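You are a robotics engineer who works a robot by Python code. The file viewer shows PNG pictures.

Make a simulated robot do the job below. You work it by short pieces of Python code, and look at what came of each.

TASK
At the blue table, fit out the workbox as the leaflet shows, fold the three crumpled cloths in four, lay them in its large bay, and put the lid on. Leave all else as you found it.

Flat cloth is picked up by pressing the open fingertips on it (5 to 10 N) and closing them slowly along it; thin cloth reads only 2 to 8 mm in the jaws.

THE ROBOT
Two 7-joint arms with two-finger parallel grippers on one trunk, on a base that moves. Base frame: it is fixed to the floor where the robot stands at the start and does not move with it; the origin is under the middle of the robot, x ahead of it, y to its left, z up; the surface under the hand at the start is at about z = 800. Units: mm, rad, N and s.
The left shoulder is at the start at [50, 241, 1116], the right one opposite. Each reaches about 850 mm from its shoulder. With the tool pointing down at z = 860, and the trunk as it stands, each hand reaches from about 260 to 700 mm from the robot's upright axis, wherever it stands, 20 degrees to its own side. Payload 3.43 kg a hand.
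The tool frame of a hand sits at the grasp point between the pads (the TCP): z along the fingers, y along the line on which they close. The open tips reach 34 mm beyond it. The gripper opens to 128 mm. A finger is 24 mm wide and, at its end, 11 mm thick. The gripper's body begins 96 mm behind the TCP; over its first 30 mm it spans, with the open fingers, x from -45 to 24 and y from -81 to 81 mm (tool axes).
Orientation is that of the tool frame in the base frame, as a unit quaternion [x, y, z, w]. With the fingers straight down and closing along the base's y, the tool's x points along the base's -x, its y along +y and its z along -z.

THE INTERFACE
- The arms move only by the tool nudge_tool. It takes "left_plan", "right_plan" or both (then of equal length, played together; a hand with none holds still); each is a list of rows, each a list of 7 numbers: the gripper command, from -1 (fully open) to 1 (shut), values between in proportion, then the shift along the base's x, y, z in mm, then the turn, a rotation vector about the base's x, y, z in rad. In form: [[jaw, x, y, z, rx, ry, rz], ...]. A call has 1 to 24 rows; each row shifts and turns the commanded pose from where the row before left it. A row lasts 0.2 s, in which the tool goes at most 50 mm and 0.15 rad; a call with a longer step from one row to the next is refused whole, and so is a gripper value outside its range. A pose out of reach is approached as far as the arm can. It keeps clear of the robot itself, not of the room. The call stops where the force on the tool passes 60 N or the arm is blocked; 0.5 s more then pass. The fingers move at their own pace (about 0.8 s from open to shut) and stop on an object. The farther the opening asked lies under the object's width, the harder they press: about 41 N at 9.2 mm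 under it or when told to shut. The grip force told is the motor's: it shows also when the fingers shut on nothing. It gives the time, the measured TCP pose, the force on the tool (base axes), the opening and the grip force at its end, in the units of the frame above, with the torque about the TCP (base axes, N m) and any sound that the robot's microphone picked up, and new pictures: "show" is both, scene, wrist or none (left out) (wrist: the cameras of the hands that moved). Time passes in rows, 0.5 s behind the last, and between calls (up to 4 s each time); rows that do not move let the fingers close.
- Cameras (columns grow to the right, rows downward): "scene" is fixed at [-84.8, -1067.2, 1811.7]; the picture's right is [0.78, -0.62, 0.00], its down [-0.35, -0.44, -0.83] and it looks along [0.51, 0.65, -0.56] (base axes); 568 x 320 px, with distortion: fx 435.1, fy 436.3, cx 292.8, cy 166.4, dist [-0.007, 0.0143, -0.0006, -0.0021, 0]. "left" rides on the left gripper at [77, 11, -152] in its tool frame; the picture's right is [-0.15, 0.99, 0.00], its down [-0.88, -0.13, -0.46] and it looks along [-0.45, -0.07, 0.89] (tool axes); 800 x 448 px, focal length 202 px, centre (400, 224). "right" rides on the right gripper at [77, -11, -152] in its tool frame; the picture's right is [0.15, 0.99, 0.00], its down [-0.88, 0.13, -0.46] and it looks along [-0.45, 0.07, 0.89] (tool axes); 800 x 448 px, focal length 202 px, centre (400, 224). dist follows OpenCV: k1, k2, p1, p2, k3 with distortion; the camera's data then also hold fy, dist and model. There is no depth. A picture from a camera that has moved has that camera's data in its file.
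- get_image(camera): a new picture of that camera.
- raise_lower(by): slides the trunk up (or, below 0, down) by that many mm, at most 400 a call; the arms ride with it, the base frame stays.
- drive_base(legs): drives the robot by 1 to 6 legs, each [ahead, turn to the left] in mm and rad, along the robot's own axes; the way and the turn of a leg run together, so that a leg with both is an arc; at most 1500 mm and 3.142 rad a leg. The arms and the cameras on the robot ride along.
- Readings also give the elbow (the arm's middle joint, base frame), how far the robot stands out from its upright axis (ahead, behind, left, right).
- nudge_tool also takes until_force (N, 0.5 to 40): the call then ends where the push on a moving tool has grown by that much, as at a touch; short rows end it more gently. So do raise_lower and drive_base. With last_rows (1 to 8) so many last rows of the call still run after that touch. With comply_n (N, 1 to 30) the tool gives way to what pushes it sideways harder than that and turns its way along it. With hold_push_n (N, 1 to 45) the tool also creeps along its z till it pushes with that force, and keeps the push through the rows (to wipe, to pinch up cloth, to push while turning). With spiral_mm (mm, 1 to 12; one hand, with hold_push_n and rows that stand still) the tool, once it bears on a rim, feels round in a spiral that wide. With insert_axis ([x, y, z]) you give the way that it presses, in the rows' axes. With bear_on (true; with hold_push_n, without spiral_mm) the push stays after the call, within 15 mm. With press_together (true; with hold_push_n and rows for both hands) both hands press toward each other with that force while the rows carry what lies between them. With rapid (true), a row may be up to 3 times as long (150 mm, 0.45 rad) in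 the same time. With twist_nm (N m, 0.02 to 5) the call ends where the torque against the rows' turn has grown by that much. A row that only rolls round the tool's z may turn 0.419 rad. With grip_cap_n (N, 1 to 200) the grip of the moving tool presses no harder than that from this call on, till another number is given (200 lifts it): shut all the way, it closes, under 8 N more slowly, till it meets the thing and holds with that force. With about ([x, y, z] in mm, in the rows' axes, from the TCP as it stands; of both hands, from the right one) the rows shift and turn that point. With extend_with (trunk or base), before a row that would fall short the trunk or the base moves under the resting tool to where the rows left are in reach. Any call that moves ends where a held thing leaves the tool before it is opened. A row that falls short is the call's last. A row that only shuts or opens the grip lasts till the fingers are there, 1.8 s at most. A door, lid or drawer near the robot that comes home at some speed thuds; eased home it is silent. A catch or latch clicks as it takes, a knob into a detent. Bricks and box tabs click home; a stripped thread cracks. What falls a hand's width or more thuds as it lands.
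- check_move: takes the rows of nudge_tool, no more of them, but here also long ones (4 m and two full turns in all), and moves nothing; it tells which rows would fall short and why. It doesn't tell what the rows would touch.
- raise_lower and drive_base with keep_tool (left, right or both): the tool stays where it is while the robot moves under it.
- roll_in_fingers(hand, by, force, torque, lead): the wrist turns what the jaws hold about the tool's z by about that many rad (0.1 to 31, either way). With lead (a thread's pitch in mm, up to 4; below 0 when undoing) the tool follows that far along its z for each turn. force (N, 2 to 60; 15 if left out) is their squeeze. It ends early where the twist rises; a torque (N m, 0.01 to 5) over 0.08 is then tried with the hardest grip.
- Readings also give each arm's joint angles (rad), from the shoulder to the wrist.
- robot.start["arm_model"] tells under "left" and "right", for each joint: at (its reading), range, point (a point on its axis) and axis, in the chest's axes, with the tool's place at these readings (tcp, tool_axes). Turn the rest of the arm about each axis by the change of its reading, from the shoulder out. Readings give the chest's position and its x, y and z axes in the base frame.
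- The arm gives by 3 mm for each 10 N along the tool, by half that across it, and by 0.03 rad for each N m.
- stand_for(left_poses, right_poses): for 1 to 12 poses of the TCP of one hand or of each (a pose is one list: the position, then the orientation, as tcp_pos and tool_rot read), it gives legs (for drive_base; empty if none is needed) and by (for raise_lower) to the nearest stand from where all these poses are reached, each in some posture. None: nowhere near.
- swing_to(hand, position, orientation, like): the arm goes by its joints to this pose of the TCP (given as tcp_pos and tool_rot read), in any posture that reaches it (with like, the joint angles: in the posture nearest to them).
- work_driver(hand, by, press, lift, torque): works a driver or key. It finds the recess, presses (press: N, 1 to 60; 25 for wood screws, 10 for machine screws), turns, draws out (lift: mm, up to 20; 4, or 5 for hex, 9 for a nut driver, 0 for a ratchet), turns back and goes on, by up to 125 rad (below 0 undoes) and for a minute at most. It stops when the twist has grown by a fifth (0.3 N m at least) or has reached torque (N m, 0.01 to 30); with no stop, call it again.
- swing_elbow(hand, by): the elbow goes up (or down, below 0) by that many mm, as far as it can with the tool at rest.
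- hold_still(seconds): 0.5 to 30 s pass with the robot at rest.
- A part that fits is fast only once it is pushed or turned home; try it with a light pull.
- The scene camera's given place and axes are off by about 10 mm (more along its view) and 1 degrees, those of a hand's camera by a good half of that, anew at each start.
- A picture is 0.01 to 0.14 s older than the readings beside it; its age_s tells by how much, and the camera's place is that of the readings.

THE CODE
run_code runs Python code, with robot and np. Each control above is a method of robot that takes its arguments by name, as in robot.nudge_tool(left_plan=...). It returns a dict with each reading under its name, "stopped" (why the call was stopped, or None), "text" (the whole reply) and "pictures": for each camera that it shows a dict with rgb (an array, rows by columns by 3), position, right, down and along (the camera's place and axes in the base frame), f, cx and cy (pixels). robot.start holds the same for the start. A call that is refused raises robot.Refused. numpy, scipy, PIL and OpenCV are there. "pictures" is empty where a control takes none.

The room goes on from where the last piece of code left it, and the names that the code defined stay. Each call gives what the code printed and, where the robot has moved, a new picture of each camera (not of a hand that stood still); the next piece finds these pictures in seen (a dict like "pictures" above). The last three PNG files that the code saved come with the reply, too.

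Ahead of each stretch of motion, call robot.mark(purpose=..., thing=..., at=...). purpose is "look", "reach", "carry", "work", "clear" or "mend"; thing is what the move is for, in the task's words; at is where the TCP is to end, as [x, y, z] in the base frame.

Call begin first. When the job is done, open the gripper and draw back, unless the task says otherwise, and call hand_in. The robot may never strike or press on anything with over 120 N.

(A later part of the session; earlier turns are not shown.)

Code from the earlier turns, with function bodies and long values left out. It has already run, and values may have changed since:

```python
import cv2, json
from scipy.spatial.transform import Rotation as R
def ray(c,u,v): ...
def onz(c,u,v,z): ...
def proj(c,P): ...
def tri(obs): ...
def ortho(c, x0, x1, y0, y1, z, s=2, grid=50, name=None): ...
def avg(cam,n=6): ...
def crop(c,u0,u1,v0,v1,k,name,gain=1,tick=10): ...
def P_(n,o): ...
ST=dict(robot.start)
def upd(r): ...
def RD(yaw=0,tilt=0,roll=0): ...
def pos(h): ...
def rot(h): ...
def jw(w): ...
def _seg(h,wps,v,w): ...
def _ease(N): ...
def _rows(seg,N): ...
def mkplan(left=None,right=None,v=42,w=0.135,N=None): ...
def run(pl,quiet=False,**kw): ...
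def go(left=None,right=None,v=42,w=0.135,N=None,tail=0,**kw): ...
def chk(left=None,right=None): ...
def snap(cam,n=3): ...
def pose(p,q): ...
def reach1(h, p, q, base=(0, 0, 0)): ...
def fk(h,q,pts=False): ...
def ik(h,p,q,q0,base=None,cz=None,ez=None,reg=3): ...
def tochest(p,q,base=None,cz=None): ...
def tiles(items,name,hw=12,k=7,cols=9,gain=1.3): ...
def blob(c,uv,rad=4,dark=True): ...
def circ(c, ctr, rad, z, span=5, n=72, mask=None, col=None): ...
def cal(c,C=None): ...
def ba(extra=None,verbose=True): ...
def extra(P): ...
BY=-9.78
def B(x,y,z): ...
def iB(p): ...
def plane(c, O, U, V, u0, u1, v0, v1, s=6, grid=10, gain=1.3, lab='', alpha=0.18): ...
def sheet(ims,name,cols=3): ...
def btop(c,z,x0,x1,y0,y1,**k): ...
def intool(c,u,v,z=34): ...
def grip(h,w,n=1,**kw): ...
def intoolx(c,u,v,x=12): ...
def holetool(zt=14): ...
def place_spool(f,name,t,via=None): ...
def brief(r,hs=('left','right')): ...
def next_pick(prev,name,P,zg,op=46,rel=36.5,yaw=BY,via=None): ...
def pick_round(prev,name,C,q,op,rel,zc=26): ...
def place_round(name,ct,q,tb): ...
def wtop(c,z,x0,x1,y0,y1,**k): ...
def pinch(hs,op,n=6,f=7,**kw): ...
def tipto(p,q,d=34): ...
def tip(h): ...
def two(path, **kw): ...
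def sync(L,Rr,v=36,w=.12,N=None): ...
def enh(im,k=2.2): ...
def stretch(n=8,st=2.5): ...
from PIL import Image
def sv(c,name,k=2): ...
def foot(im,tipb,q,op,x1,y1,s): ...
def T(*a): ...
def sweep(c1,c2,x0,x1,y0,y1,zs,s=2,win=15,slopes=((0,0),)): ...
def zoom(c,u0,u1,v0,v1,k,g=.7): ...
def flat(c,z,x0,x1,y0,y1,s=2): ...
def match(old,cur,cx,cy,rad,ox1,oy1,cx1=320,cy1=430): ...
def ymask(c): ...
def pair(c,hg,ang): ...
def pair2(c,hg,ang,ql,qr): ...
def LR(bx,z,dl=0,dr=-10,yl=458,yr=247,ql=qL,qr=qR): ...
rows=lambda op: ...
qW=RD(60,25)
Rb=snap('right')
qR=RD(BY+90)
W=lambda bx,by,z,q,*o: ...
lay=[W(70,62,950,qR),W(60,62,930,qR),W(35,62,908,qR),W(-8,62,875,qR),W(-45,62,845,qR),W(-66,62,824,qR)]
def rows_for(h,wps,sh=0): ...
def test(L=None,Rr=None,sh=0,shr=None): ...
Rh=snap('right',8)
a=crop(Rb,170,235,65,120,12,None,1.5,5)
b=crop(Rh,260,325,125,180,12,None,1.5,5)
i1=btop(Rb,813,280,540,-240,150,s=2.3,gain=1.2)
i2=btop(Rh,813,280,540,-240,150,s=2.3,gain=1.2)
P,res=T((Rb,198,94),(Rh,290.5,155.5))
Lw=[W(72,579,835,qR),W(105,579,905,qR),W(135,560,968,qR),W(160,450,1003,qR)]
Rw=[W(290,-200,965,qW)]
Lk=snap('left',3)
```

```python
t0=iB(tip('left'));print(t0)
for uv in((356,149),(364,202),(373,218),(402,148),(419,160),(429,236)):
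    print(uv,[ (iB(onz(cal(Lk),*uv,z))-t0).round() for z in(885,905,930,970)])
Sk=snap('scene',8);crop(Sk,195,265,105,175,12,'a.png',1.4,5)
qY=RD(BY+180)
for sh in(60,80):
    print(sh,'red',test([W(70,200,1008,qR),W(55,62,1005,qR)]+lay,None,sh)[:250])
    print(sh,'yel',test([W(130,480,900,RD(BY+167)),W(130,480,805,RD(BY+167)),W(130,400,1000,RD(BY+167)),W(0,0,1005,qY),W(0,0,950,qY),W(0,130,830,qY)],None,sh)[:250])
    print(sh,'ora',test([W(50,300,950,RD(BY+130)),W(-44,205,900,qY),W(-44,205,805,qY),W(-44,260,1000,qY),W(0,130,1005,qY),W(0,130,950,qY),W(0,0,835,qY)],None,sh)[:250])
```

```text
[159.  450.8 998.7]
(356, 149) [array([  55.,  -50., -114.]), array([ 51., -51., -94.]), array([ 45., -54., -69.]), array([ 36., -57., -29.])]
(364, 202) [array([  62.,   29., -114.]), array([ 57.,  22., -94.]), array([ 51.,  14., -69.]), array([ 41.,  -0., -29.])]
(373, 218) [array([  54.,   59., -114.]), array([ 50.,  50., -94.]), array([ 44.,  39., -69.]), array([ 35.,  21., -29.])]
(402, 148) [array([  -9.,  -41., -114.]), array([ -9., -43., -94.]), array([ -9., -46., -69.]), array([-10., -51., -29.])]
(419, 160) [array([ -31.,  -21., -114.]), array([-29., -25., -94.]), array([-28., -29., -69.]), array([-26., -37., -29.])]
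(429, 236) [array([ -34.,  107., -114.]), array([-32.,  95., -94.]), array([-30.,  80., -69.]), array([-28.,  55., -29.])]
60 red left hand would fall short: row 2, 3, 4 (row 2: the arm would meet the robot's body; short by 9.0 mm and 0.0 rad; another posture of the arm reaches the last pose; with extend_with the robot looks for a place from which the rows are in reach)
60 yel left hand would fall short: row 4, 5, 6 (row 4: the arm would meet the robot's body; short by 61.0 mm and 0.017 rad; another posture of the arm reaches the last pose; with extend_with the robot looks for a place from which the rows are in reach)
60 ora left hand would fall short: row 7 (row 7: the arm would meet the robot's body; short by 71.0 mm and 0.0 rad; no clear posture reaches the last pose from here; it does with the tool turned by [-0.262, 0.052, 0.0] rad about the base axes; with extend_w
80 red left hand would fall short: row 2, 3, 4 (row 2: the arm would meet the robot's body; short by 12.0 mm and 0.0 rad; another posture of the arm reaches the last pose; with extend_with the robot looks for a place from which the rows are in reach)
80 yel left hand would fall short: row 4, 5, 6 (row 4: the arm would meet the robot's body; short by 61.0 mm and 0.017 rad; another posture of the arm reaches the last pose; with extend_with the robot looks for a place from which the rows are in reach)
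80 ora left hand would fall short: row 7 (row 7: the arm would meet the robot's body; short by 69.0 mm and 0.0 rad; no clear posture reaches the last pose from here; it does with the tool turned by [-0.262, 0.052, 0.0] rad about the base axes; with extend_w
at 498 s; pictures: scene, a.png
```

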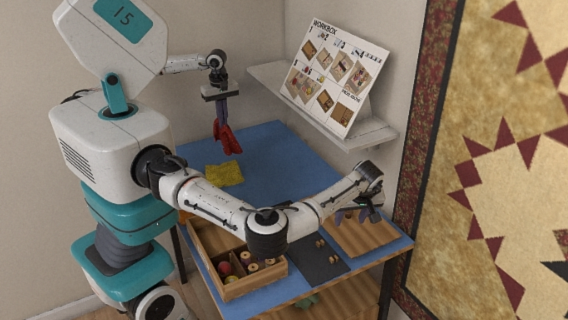

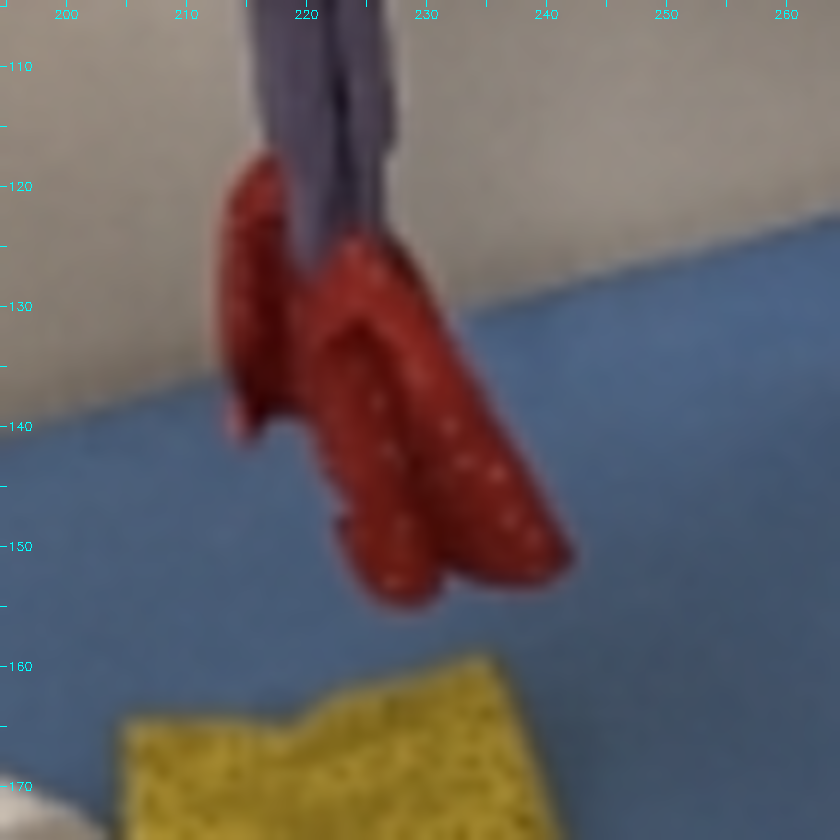

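```python
P,res=T((Lk,356,149),(Sk,242.5,151));print(iB(P)-t0,res)
P,res=T((Lk,402,148),(Sk,228,155));print(iB(P)-t0,res)
def base_after(leg):
    x,y,h=ST['robot x, y, heading'];h=np.arctan2(ST['chest axes'][0][1],ST['chest axes'][0][0]);a,t=leg
    if abs(t)<1e-6: return x+a*np.cos(h),y+a*np.sin(h),h
    return x+a/t*(np.sin(h+t)-np.sin(h)),y-a/t*(np.cos(h+t)-np.cos(h)),h+t
def emu(wps,leg,dz=0):
    x,y,h=base_after((0,0));x2,y2,h2=base_after(leg)
    Rz=R.from_euler('z',h-h2)
    return [(Rz.apply(np.array(w[0])-[x2,y2,0])+[x,y,-dz],Rz*w[1],*w[2:]) for w in wps]
redp=[W(70,200,1003,qR),W(35,62,1000,qR),W(35,62,935,qR),W(0,62,890,qR),W(-40,62,850,qR),W(-66,62,824,qR)]
yelp=[W(130,480,900,RD(BY+167)),W(130,480,805,RD(BY+167)),W(130,400,1000,RD(BY+167)),W(0,30,1000,qY),W(0,30,950,qY),W(0,130,830,qY)]
orap=[W(50,300,950,RD(BY+130)),W(-44,205,900,qY),W(-44,205,805,qY),W(-44,260,1000,qY),W(0,110,1005,qY),W(0,110,950,qY),W(0,0,835,qY)]
for leg in((-60,-.2),(-80,-.2),(-80,-.3),(-100,-.4)):
    for nm,p in(('red',redp),('yel',yelp),('ora',orap)):
        print(leg,nm,test(emu(p,leg))[:150])
```

```text
[ 50.1 -50.8 -97.4] [array([1. , 0.1]), array([ 0.3, -0.1])]
[  -9.2  -42.3 -102.4] [array([0.1, 0. ]), array([ 0., -0.])]
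(-60, -0.2) red every row is in reach
(-60, -0.2) yel every row is in reach
(-60, -0.2) ora every row is in reach
(-80, -0.2) red every row is in reach
(-80, -0.2) yel every row is in reach
(-80, -0.2) ora every row is in reach
(-80, -0.3) red every row is in reach
(-80, -0.3) yel every row is in reach
(-80, -0.3) ora every row is in reach
(-100, -0.4) red every row is in reach
(-100, -0.4) yel every row is in reach
(-100, -0.4) ora every row is in reach
at 498 s; pictures: scene
```

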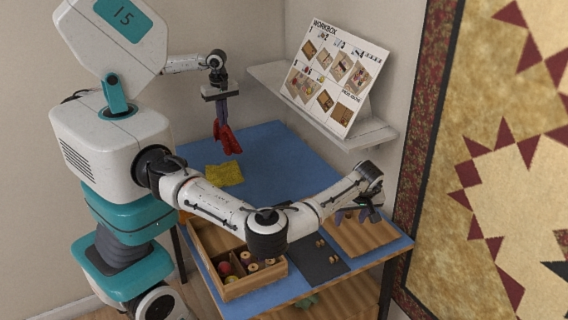

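```python
leg=(-65,-.23)
print(test(emu([W(0,130,1000,qY),W(0,5,1005,qY),W(0,5,950,qY),W(0,-10,835,qY),W(-20,-10,835,qY),W(-72,55,824,qR)],leg))[:200])
q=RD(BY,25)
print(test(None,emu([(B(300,-100,950),q),(B(380,-44,870),q),(B(409,-44,840),q),(B(400,-44,870),q)],leg))[:200])
print(base_after(leg))
r=upd(robot.drive_base(legs=[list(leg)]));brief(r)
print(ST['robot x, y, heading'],iB(tip('left')),iB(tip('right')))
```

```text
every row is in reach
every row is in reach
(np.float64(57.56678333905232), np.float64(2.3502513020958498), np.float64(-0.08801808936843328))
left [ 590.1  118.6 1032.9] ytr [67.6  0.1  0.3] F [-0.1  1.3 -1.4] open 2.6 grip 41.1 elb [ 415.  357. 1226.]
right [ 449.4 -541.4  996.2] ytr [46.9 24.8 -0.2] F [0.  0.7 0.5] open 60.1 grip 0.0 elb [  87. -551. 1207.]
t 499.9 stopped:  
[59.6, 3.3, -0.08] [154.3 329.4 998.9] [ 135.9 -333.2  965.3]
at 500 s; pictures: scene, right, left
```

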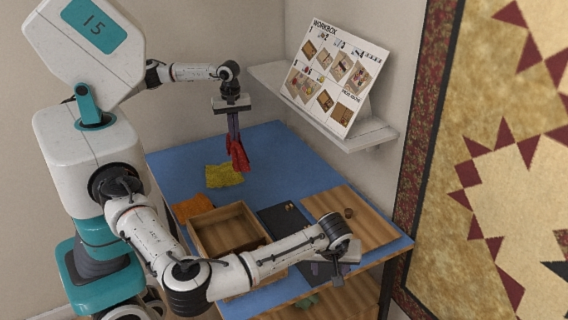

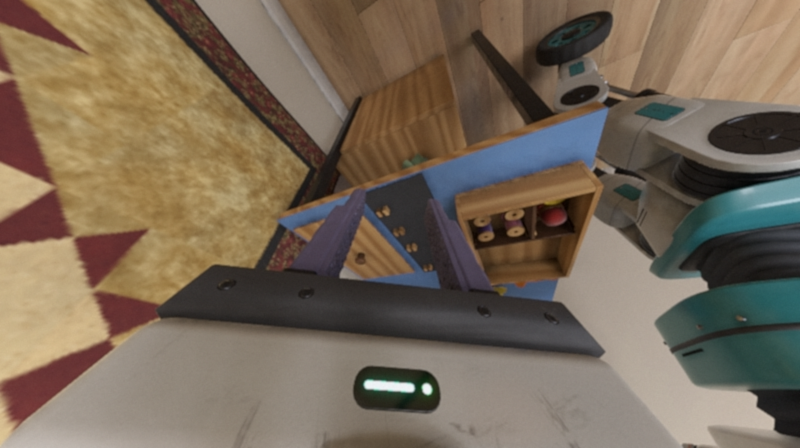

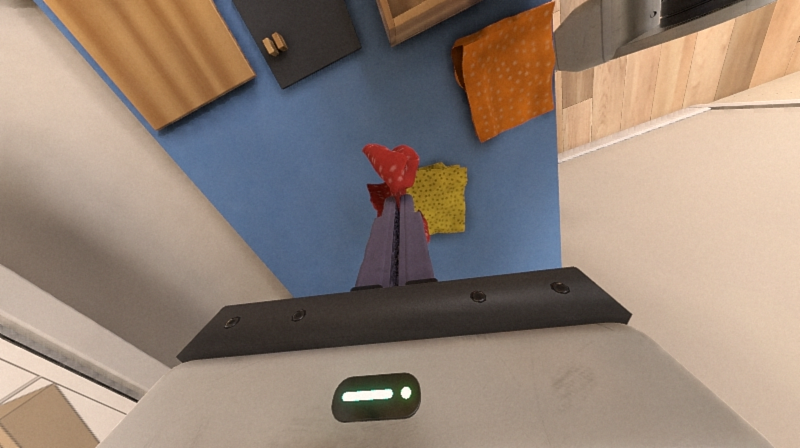

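```python
r=go(left=[W(80,190,1003,qR),W(34,61,992,qR)],v=30)
La=snap('left',3)
def boxlines(c,im,k):
    cc=cal(c)
    def pl(pts,col):
        uv=proj(cc,np.array([B(*p) for p in pts]));cv2.polylines(im,[np.round((uv+.5)*k).astype(np.int32)],True,col,1,cv2.LINE_AA)
    pl([(-102.5,-165.5,867),(102.5,-165.5,867),(102.5,165.5,867),(-102.5,165.5,867)],(0,255,255))
    pl([(-94.5,-157.5,867),(94.5,-157.5,867),(94.5,157.5,867),(-94.5,157.5,867)],(0,255,255))
    pl([(-94.5,-26.5,810),(94.5,-26.5,810),(94.5,157.5,810),(-94.5,157.5,810)],(0,255,0))
    pl([(-94.5,-26.5,856),(94.5,-26.5,856)],(255,0,255))
    return im
def showbox(c,name,k=2,g=1.3):
    im=cv2.resize(np.clip(c['rgb']*g,0,255).astype(np.uint8),None,fx=k,fy=k,interpolation=cv2.INTER_CUBIC)
    Image.fromarray(boxlines(c,im,k)).save(name)
showbox(La,'a.png')
```

```text
left [ 425.9 -124.8 1026.6] ytr [80.1 -0.3 -0. ] F [ 0.6  2.5 -0.6] open 2.6 grip 40.8 elb [ 430.  175. 1231.]
t 504.6 stopped:
at 505 s; pictures: scene, left, a.png
```

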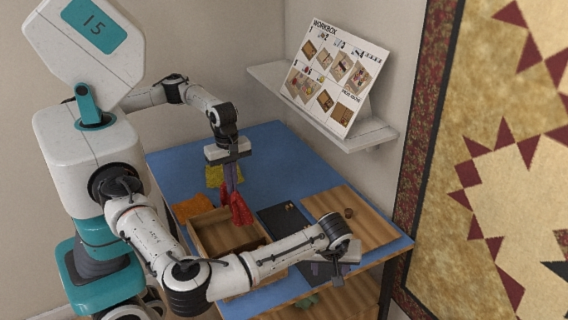

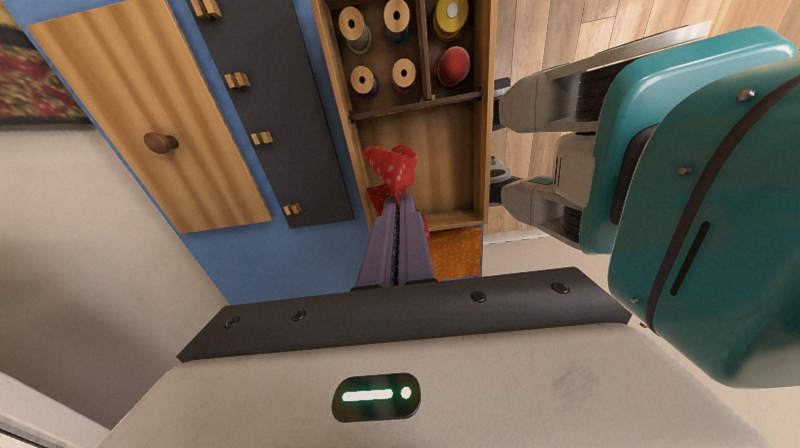

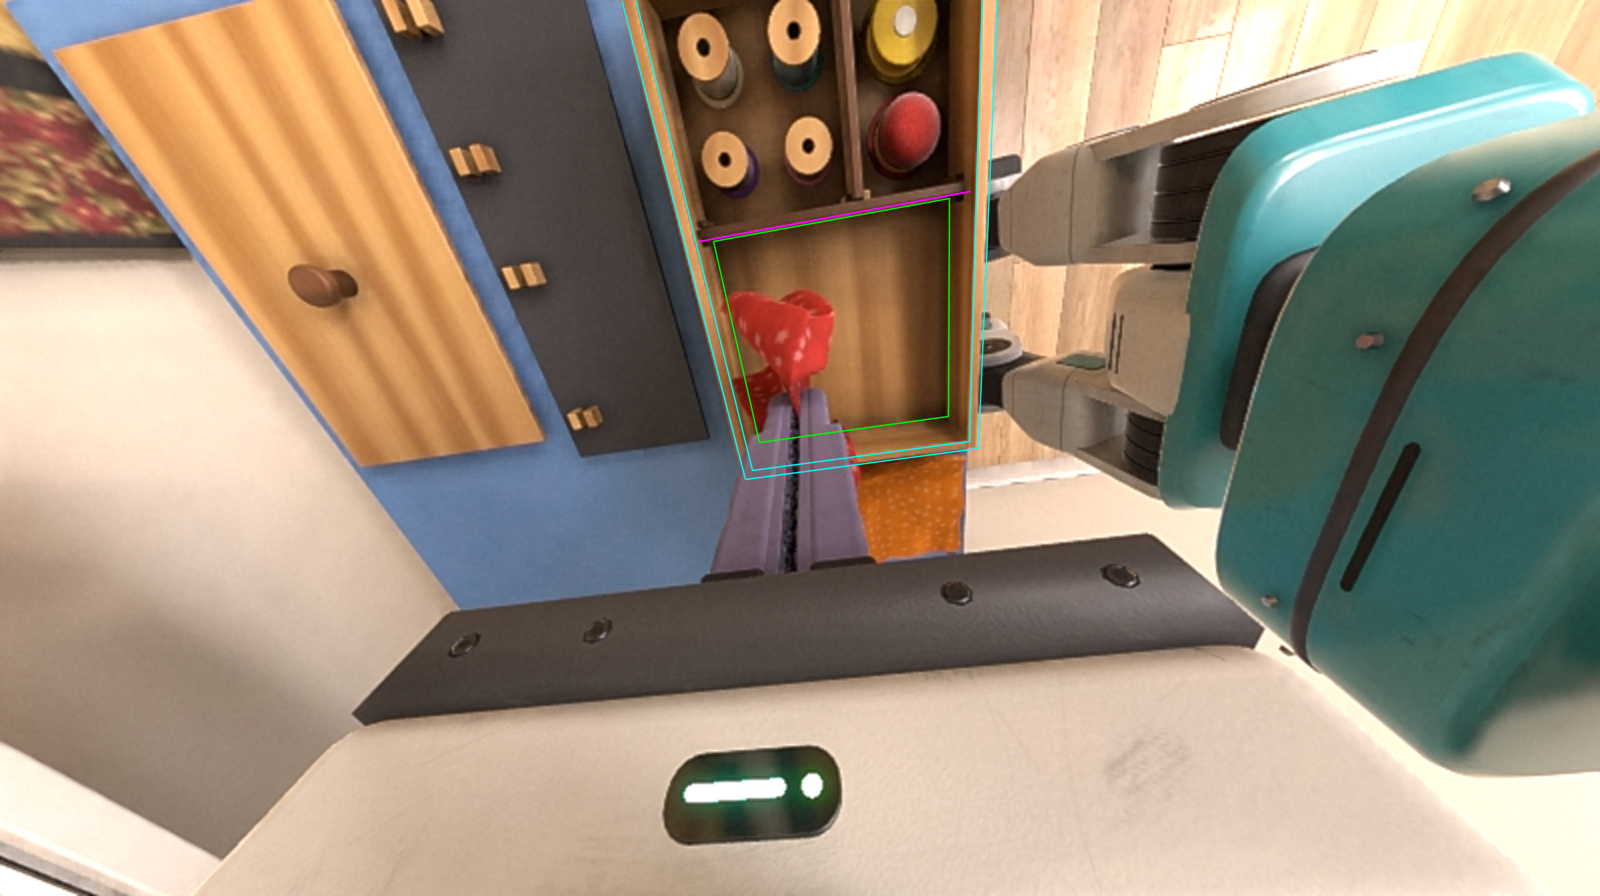

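```python
lay=[W(36,62,957,qR),W(56,62,934,qR),W(62,62,922,qR),W(44,62,908,qR),W(6,62,880,qR),W(-36,62,848,qR),W(-66,62,825,qR)]
print(test(lay))
r=go(left=lay,v=18)
Lb2=snap('left',3)
showbox(Lb2,'a.png',2,1.5)
Image.fromarray(btop(Lb2,814,-110,110,-45,175,s=4,gain=1.7)).save('c.png')
```

```text
every row is in reach
left [ 327.6 -107.4  858.5] ytr [80.   0.4 -0. ] F [ 0.4  0.6 -0.2] open 2.6 grip 40.5 elb [ 423.  172. 1142.]
t 508.6 stopped:
at 509 s; pictures: scene, left, a.png, c.png
```

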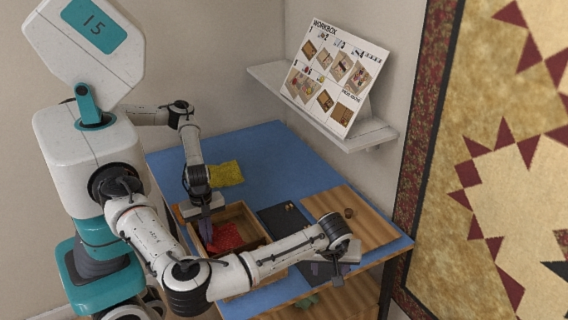

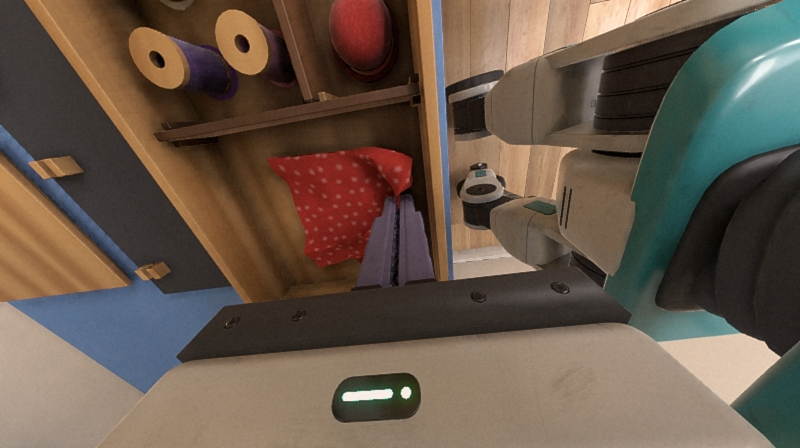

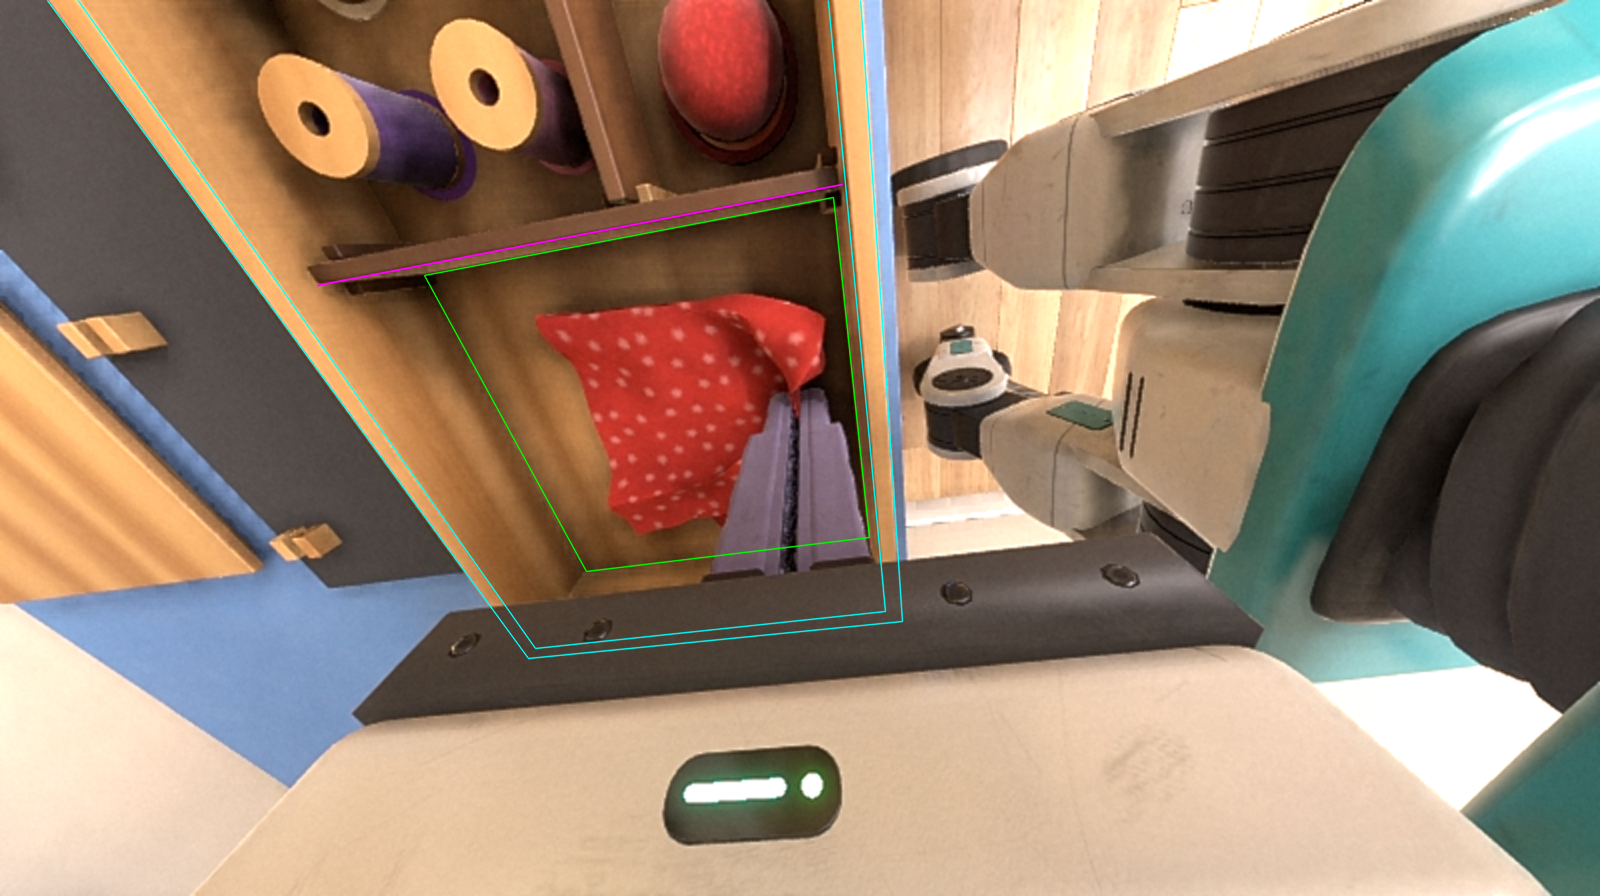

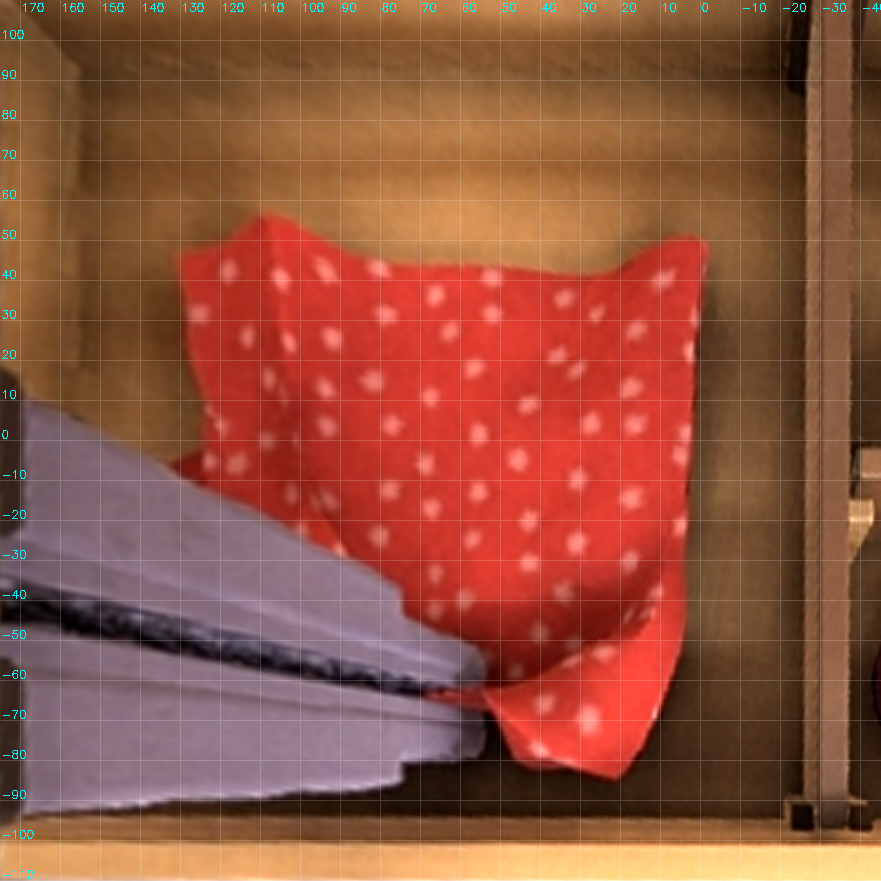

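```python
Lb2=snap('left',8);Sb2=snap('scene',10);Rb2=snap('right',8)
a=crop(Lb2,285,395,205,295,9,None,2.2,0);b=crop(Sb2,190,270,200,270,11,None,2.0,0)
sheet([a,b],'a.png',2)
crop(Rb2,460,600,220,300,8,'b.png',2.0,0)
```

```text
at 509 s; pictures: a.png, b.png
```

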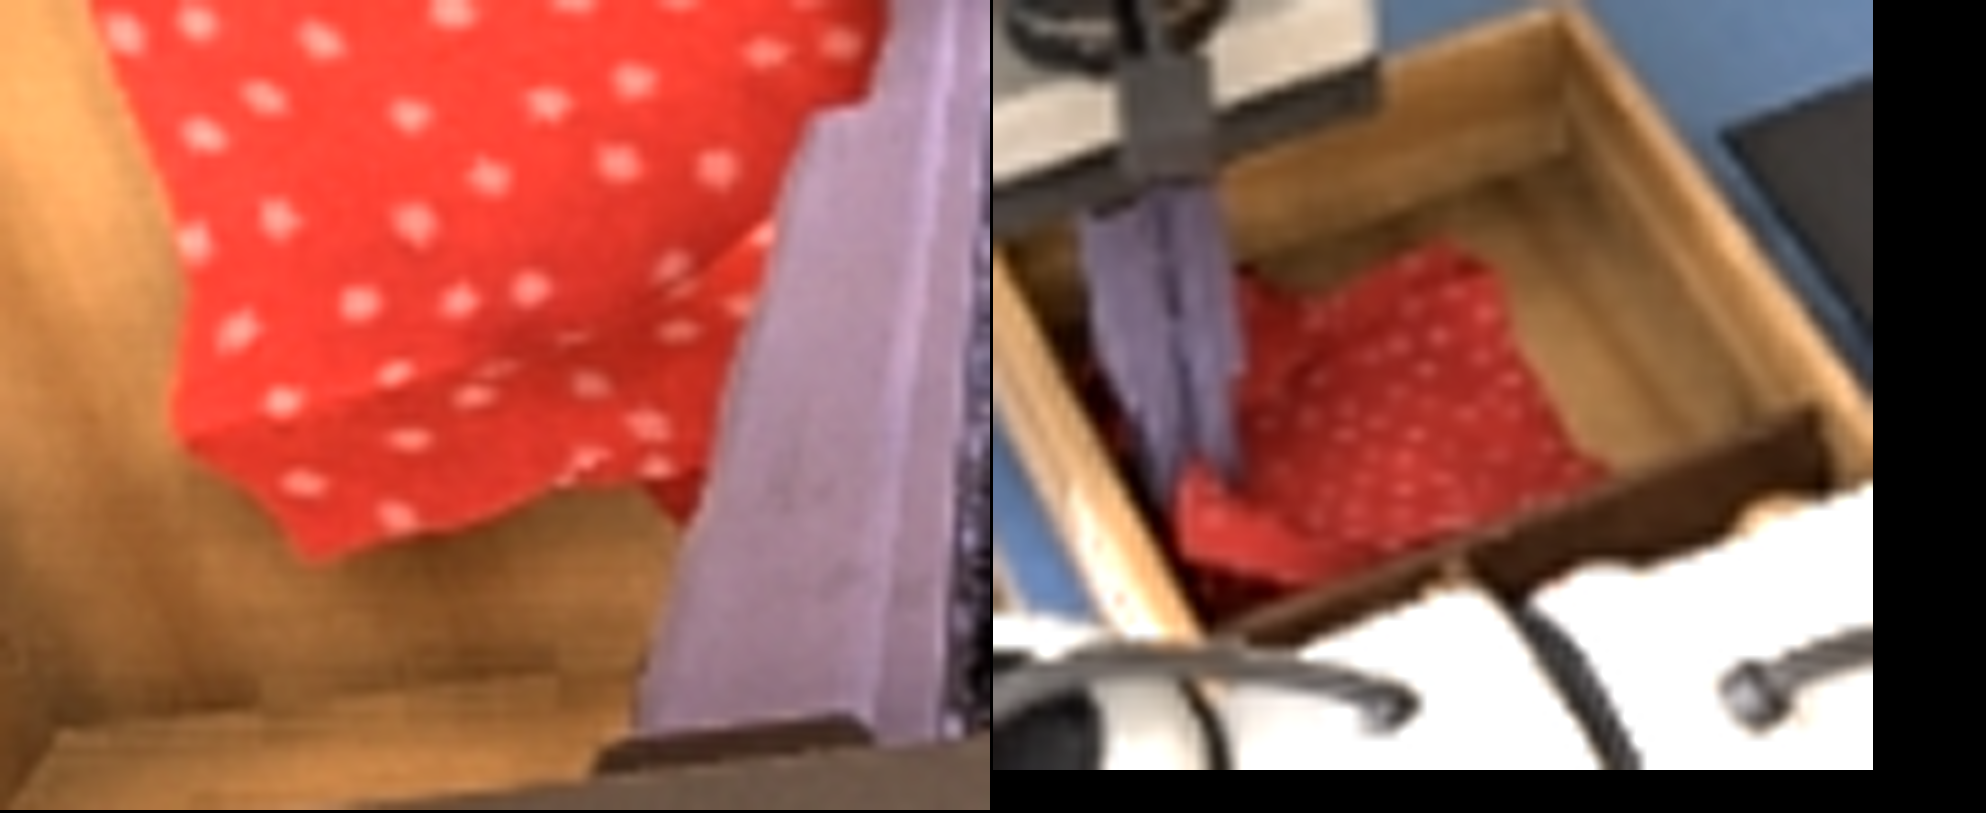

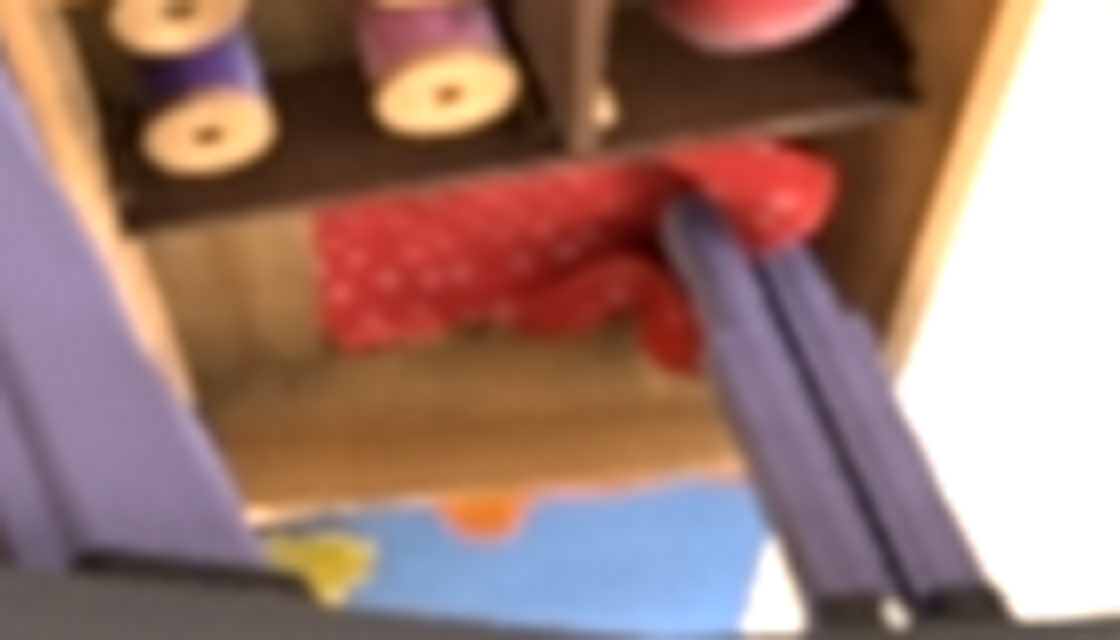

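```python
for nm,l,s in(('corner2',(285+315/9-.5,205+565/9-.5),(190+(1440-993)/11-.5,200+243/11-.5)),('ridge end',(285+178/9-.5,205+432/9-.5),(190+(1497-993)/11-.5,200+272/11-.5)),('notch',(285+640/9-.5,205+487/9-.5),(190+(1305-993)/11-.5,200+297/11-.5))):
    P,res=T((Lb2,*l),(Sb2,*s));print(nm,iB(P),res)
for z in(811,825,840): print(z,iB(onz(cal(Lb2),285+685/9-.5,205+525/9-.5,z)),iB(onz(cal(Sb2),190+(1240-993)/11-.5,200+265/11-.5,z)))
ims=[btop(c,812,-110,110,-45,175,s=3,gain=2.2) for c in(Lb2,Sb2,Rb2)]
sheet(ims,'c.png',3)
```

```text
corner2 [ 35.7 120.4 827.1] [array([ 0.8, -1.1]), array([ 0.1, -0.4])]
ridge end [ 45.4  98.2 827.6] [array([ 0.6, -0.7]), array([ 0.1, -0.3])]
notch [-10.6 112.2 831.5] [array([ 1.1, -0.7]), array([ 0.3, -0.3])]
811 [ -5.4 134.7 811. ] [-18.3 157.4 811. ]
825 [-10.7 124.3 825. ] [-22.4 141.8 825. ]
840 [-16.4 113.2 840. ] [-26.7 125.1 840. ]
at 509 s; pictures: c.png
```

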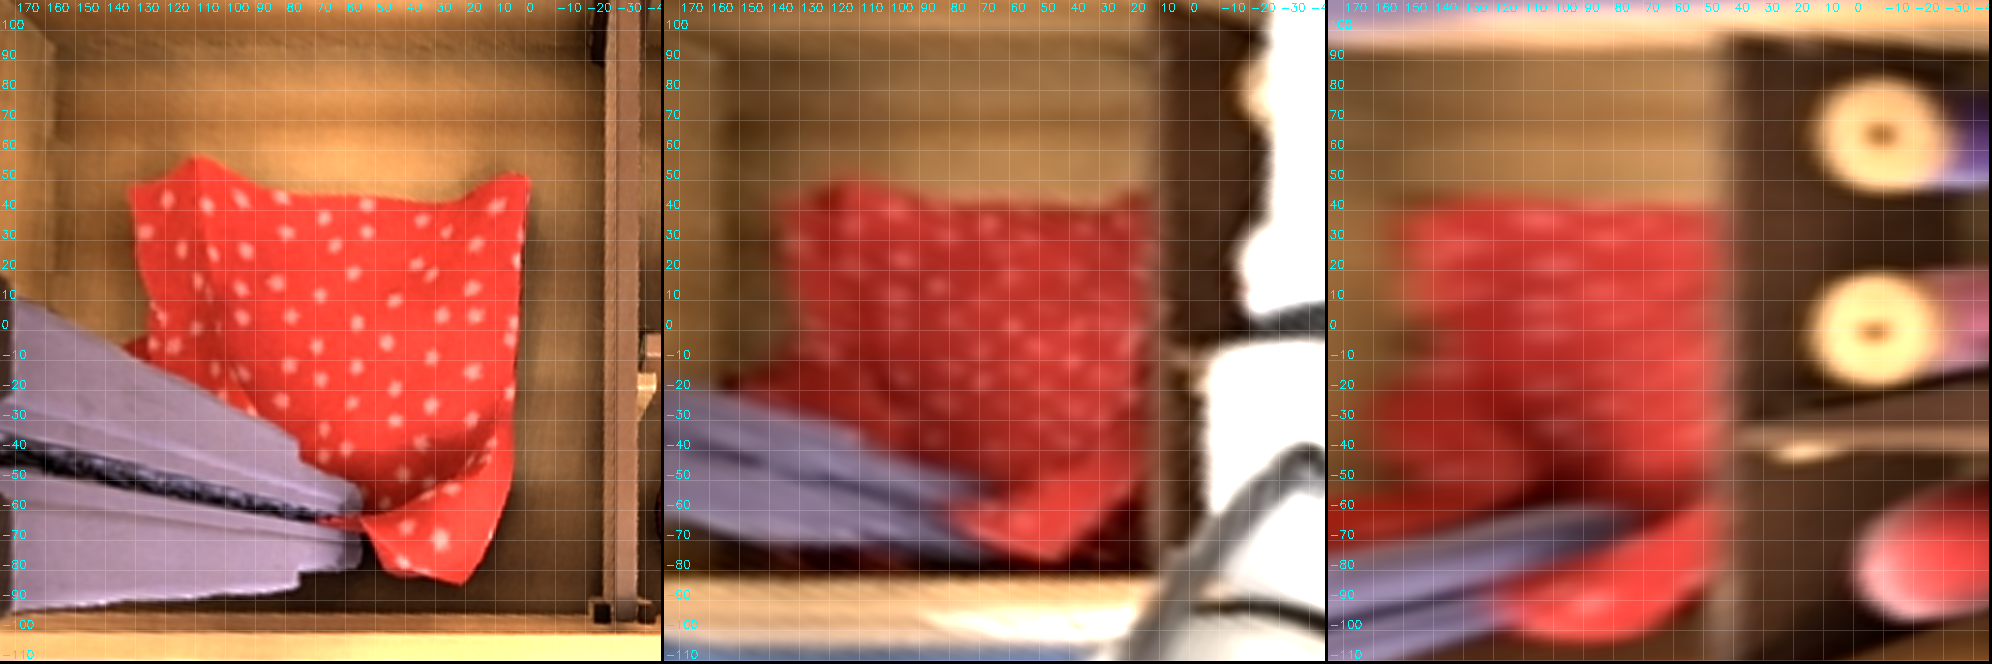

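```python
robot.mark(purpose='mend',thing='red cloth, lay it in again with its halves matched',at=list(tipto(B(-66,62,825),qR)))
up=[W(-55,62,860,qR),W(-10,62,935,qR),W(40,62,990,qR),W(110,62,998,qR),W(150,62,975,qR),W(152,62,935,qR)]
comb=[W(125,62,912,qR),W(85,62,892,qR),W(40,62,876,qR),W(0,62,861,qR),W(-35,62,845,qR),W(-66,62,825,qR)]
print(test(up+comb))
r=go(left=up,v=26)
Lc2=snap('left',3);Sc2=snap('scene',6)
a=crop(Lc2,310,490,110,270,5,None,1.8,0);b=crop(Sc2,220,300,170,250,10,None,1.6,0)
sheet([a,b],'a.png',2)
```

```text
every row is in reach
left [ 541.3 -144.6  968.4] ytr [80.2 -0.1  0.2] F [ 0.3  1.2 -2.5] open 2.6 grip 40.7 elb [ 417.  129. 1203.]
t 512.2 stopped:
at 513 s; pictures: scene, left, a.png
```

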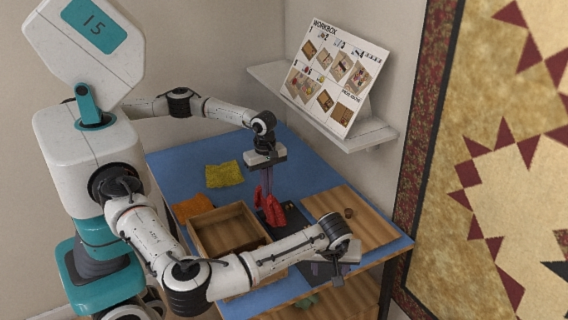

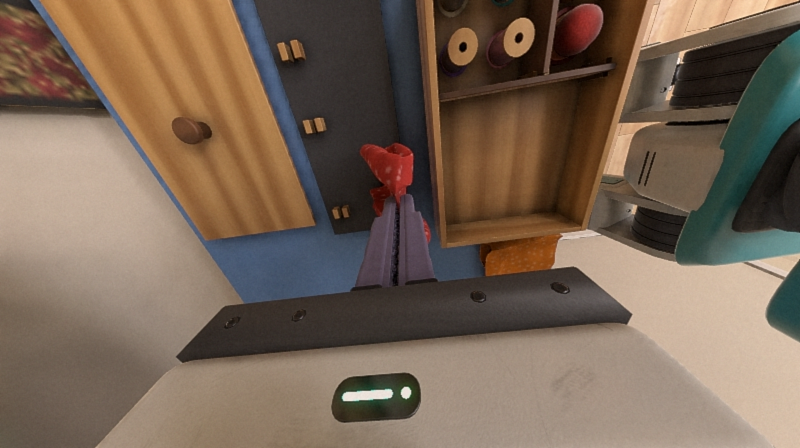

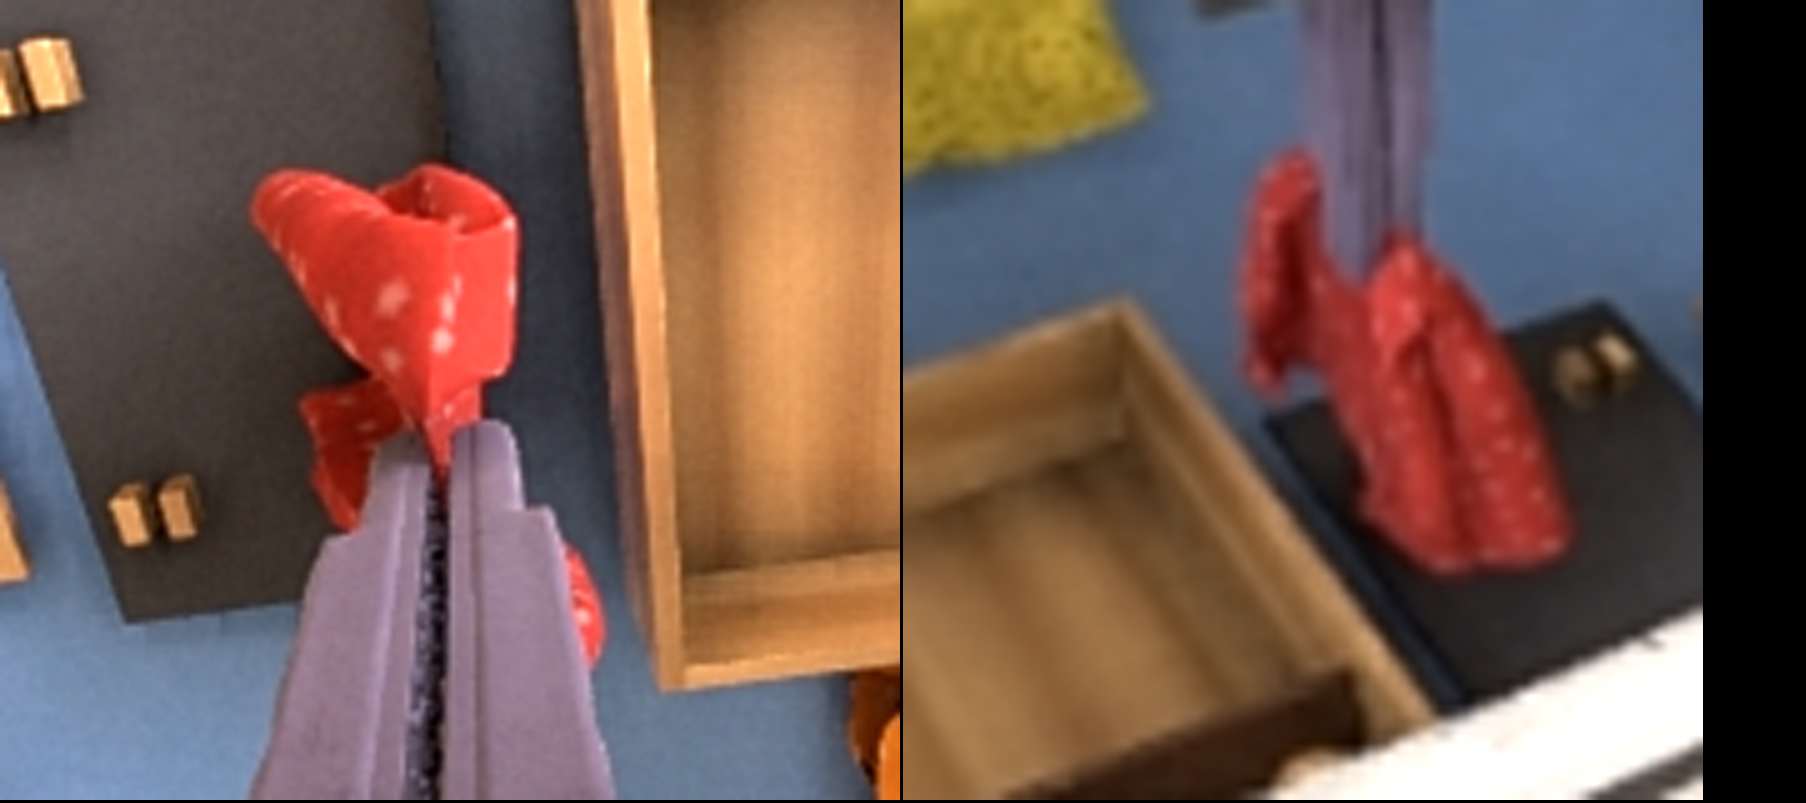

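```python
r=go(left=comb[:3]+[W(14,62,866,qR)],v=18)
Ld2=snap('left',3);Sd2=snap('scene',6);Rd2=snap('right',6)
a=crop(Ld2,240,470,110,300,4.5,None,1.6,0);b=crop(Sd2,200,290,175,260,10,None,1.6,0)
sheet([a,b],'a.png',2)
ims=[btop(c,868,-50,150,-45,175,s=3,gain=1.8) for c in(Ld2,Sd2,Rd2)]
sheet(ims,'c.png',3)
```

```text
left [ 406.2 -120.7  900.8] ytr [80.3 -0.1  0.2] F [ 0.6 -0.2 -1.6] open 2.6 grip 40.7 elb [ 429.  178. 1166.]
t 515.5 stopped:
at 516 s; pictures: scene, left, c.png
```

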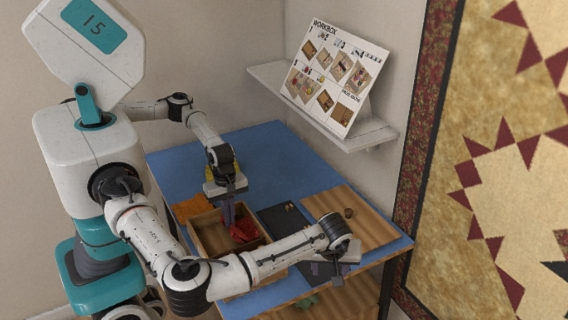

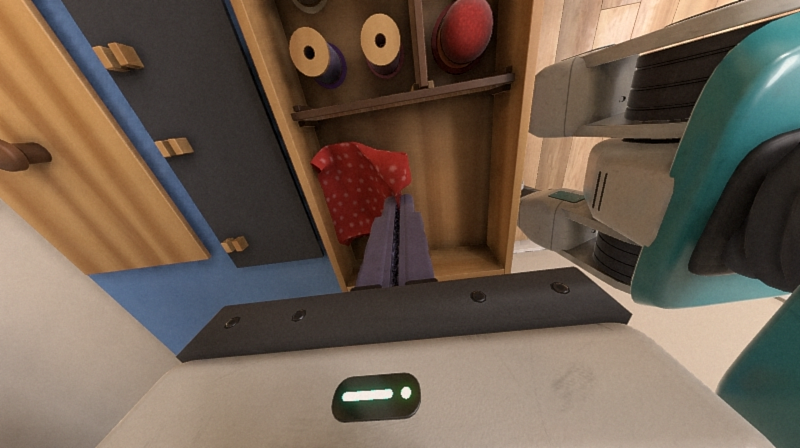

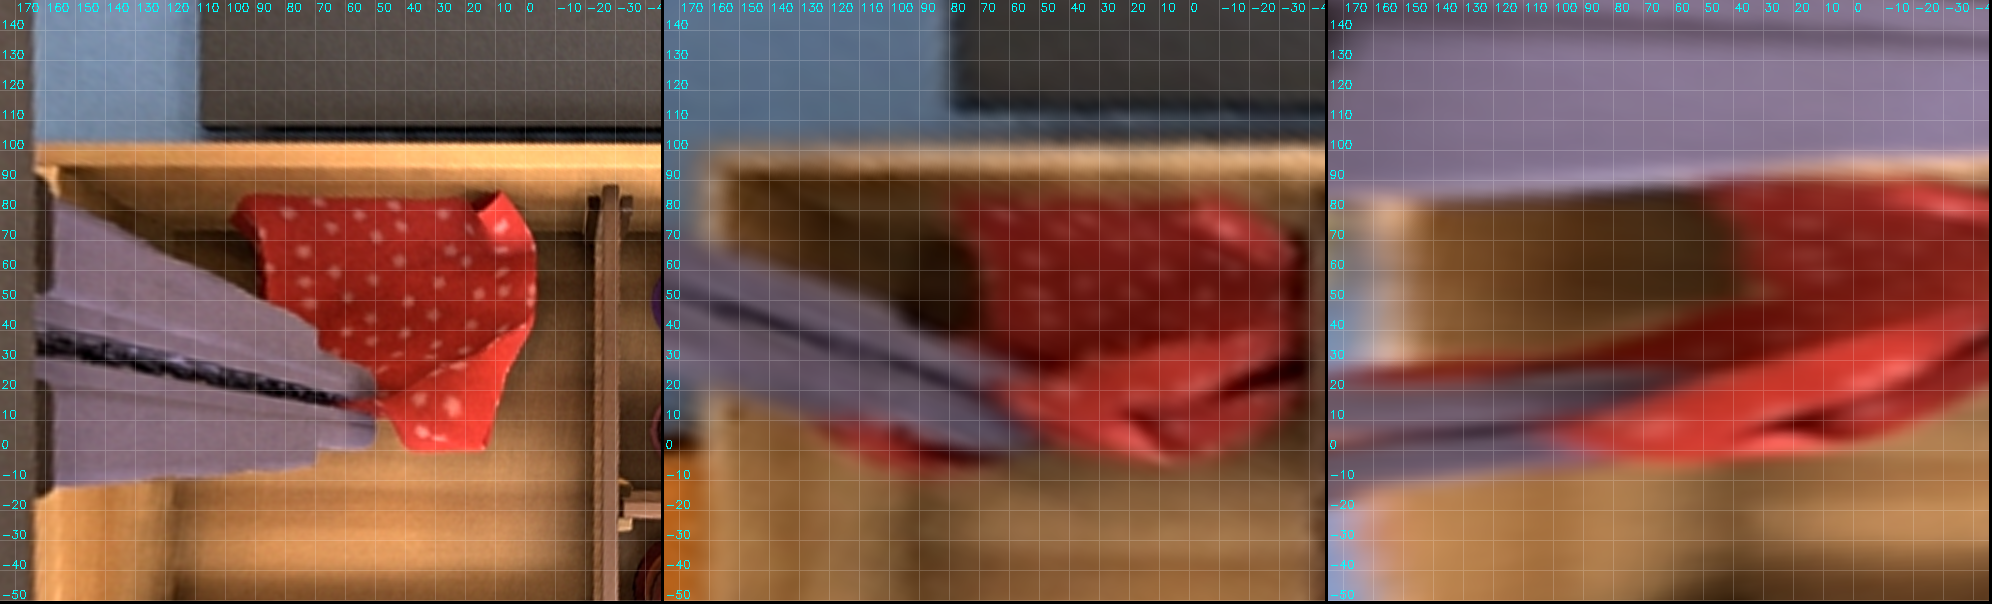

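```python
r=go(left=[W(-30,62,848,qR),W(-66,62,825,qR)],v=16)
Le2=snap('left',5);Se2=snap('scene',8);Re2=snap('right',6)
a=crop(Le2,250,450,120,300,5,None,2.0,0);b=crop(Se2,190,270,200,270,11,None,2.0,0)
sheet([a,b],'a.png',2)
ims=[btop(c,812,-110,110,-45,175,s=3,gain=2.2) for c in(Le2,Se2,Re2)]
sheet(ims,'c.png',3)
```

```text
left [ 328.7 -107.6  858.7] ytr [80.3  0.3 -0.1] F [-1.3  1.  -0.1] open 2.6 grip 41.0 elb [ 423.  173. 1141.]
t 517.5 stopped:
at 518 s; pictures: scene, left, c.png
```

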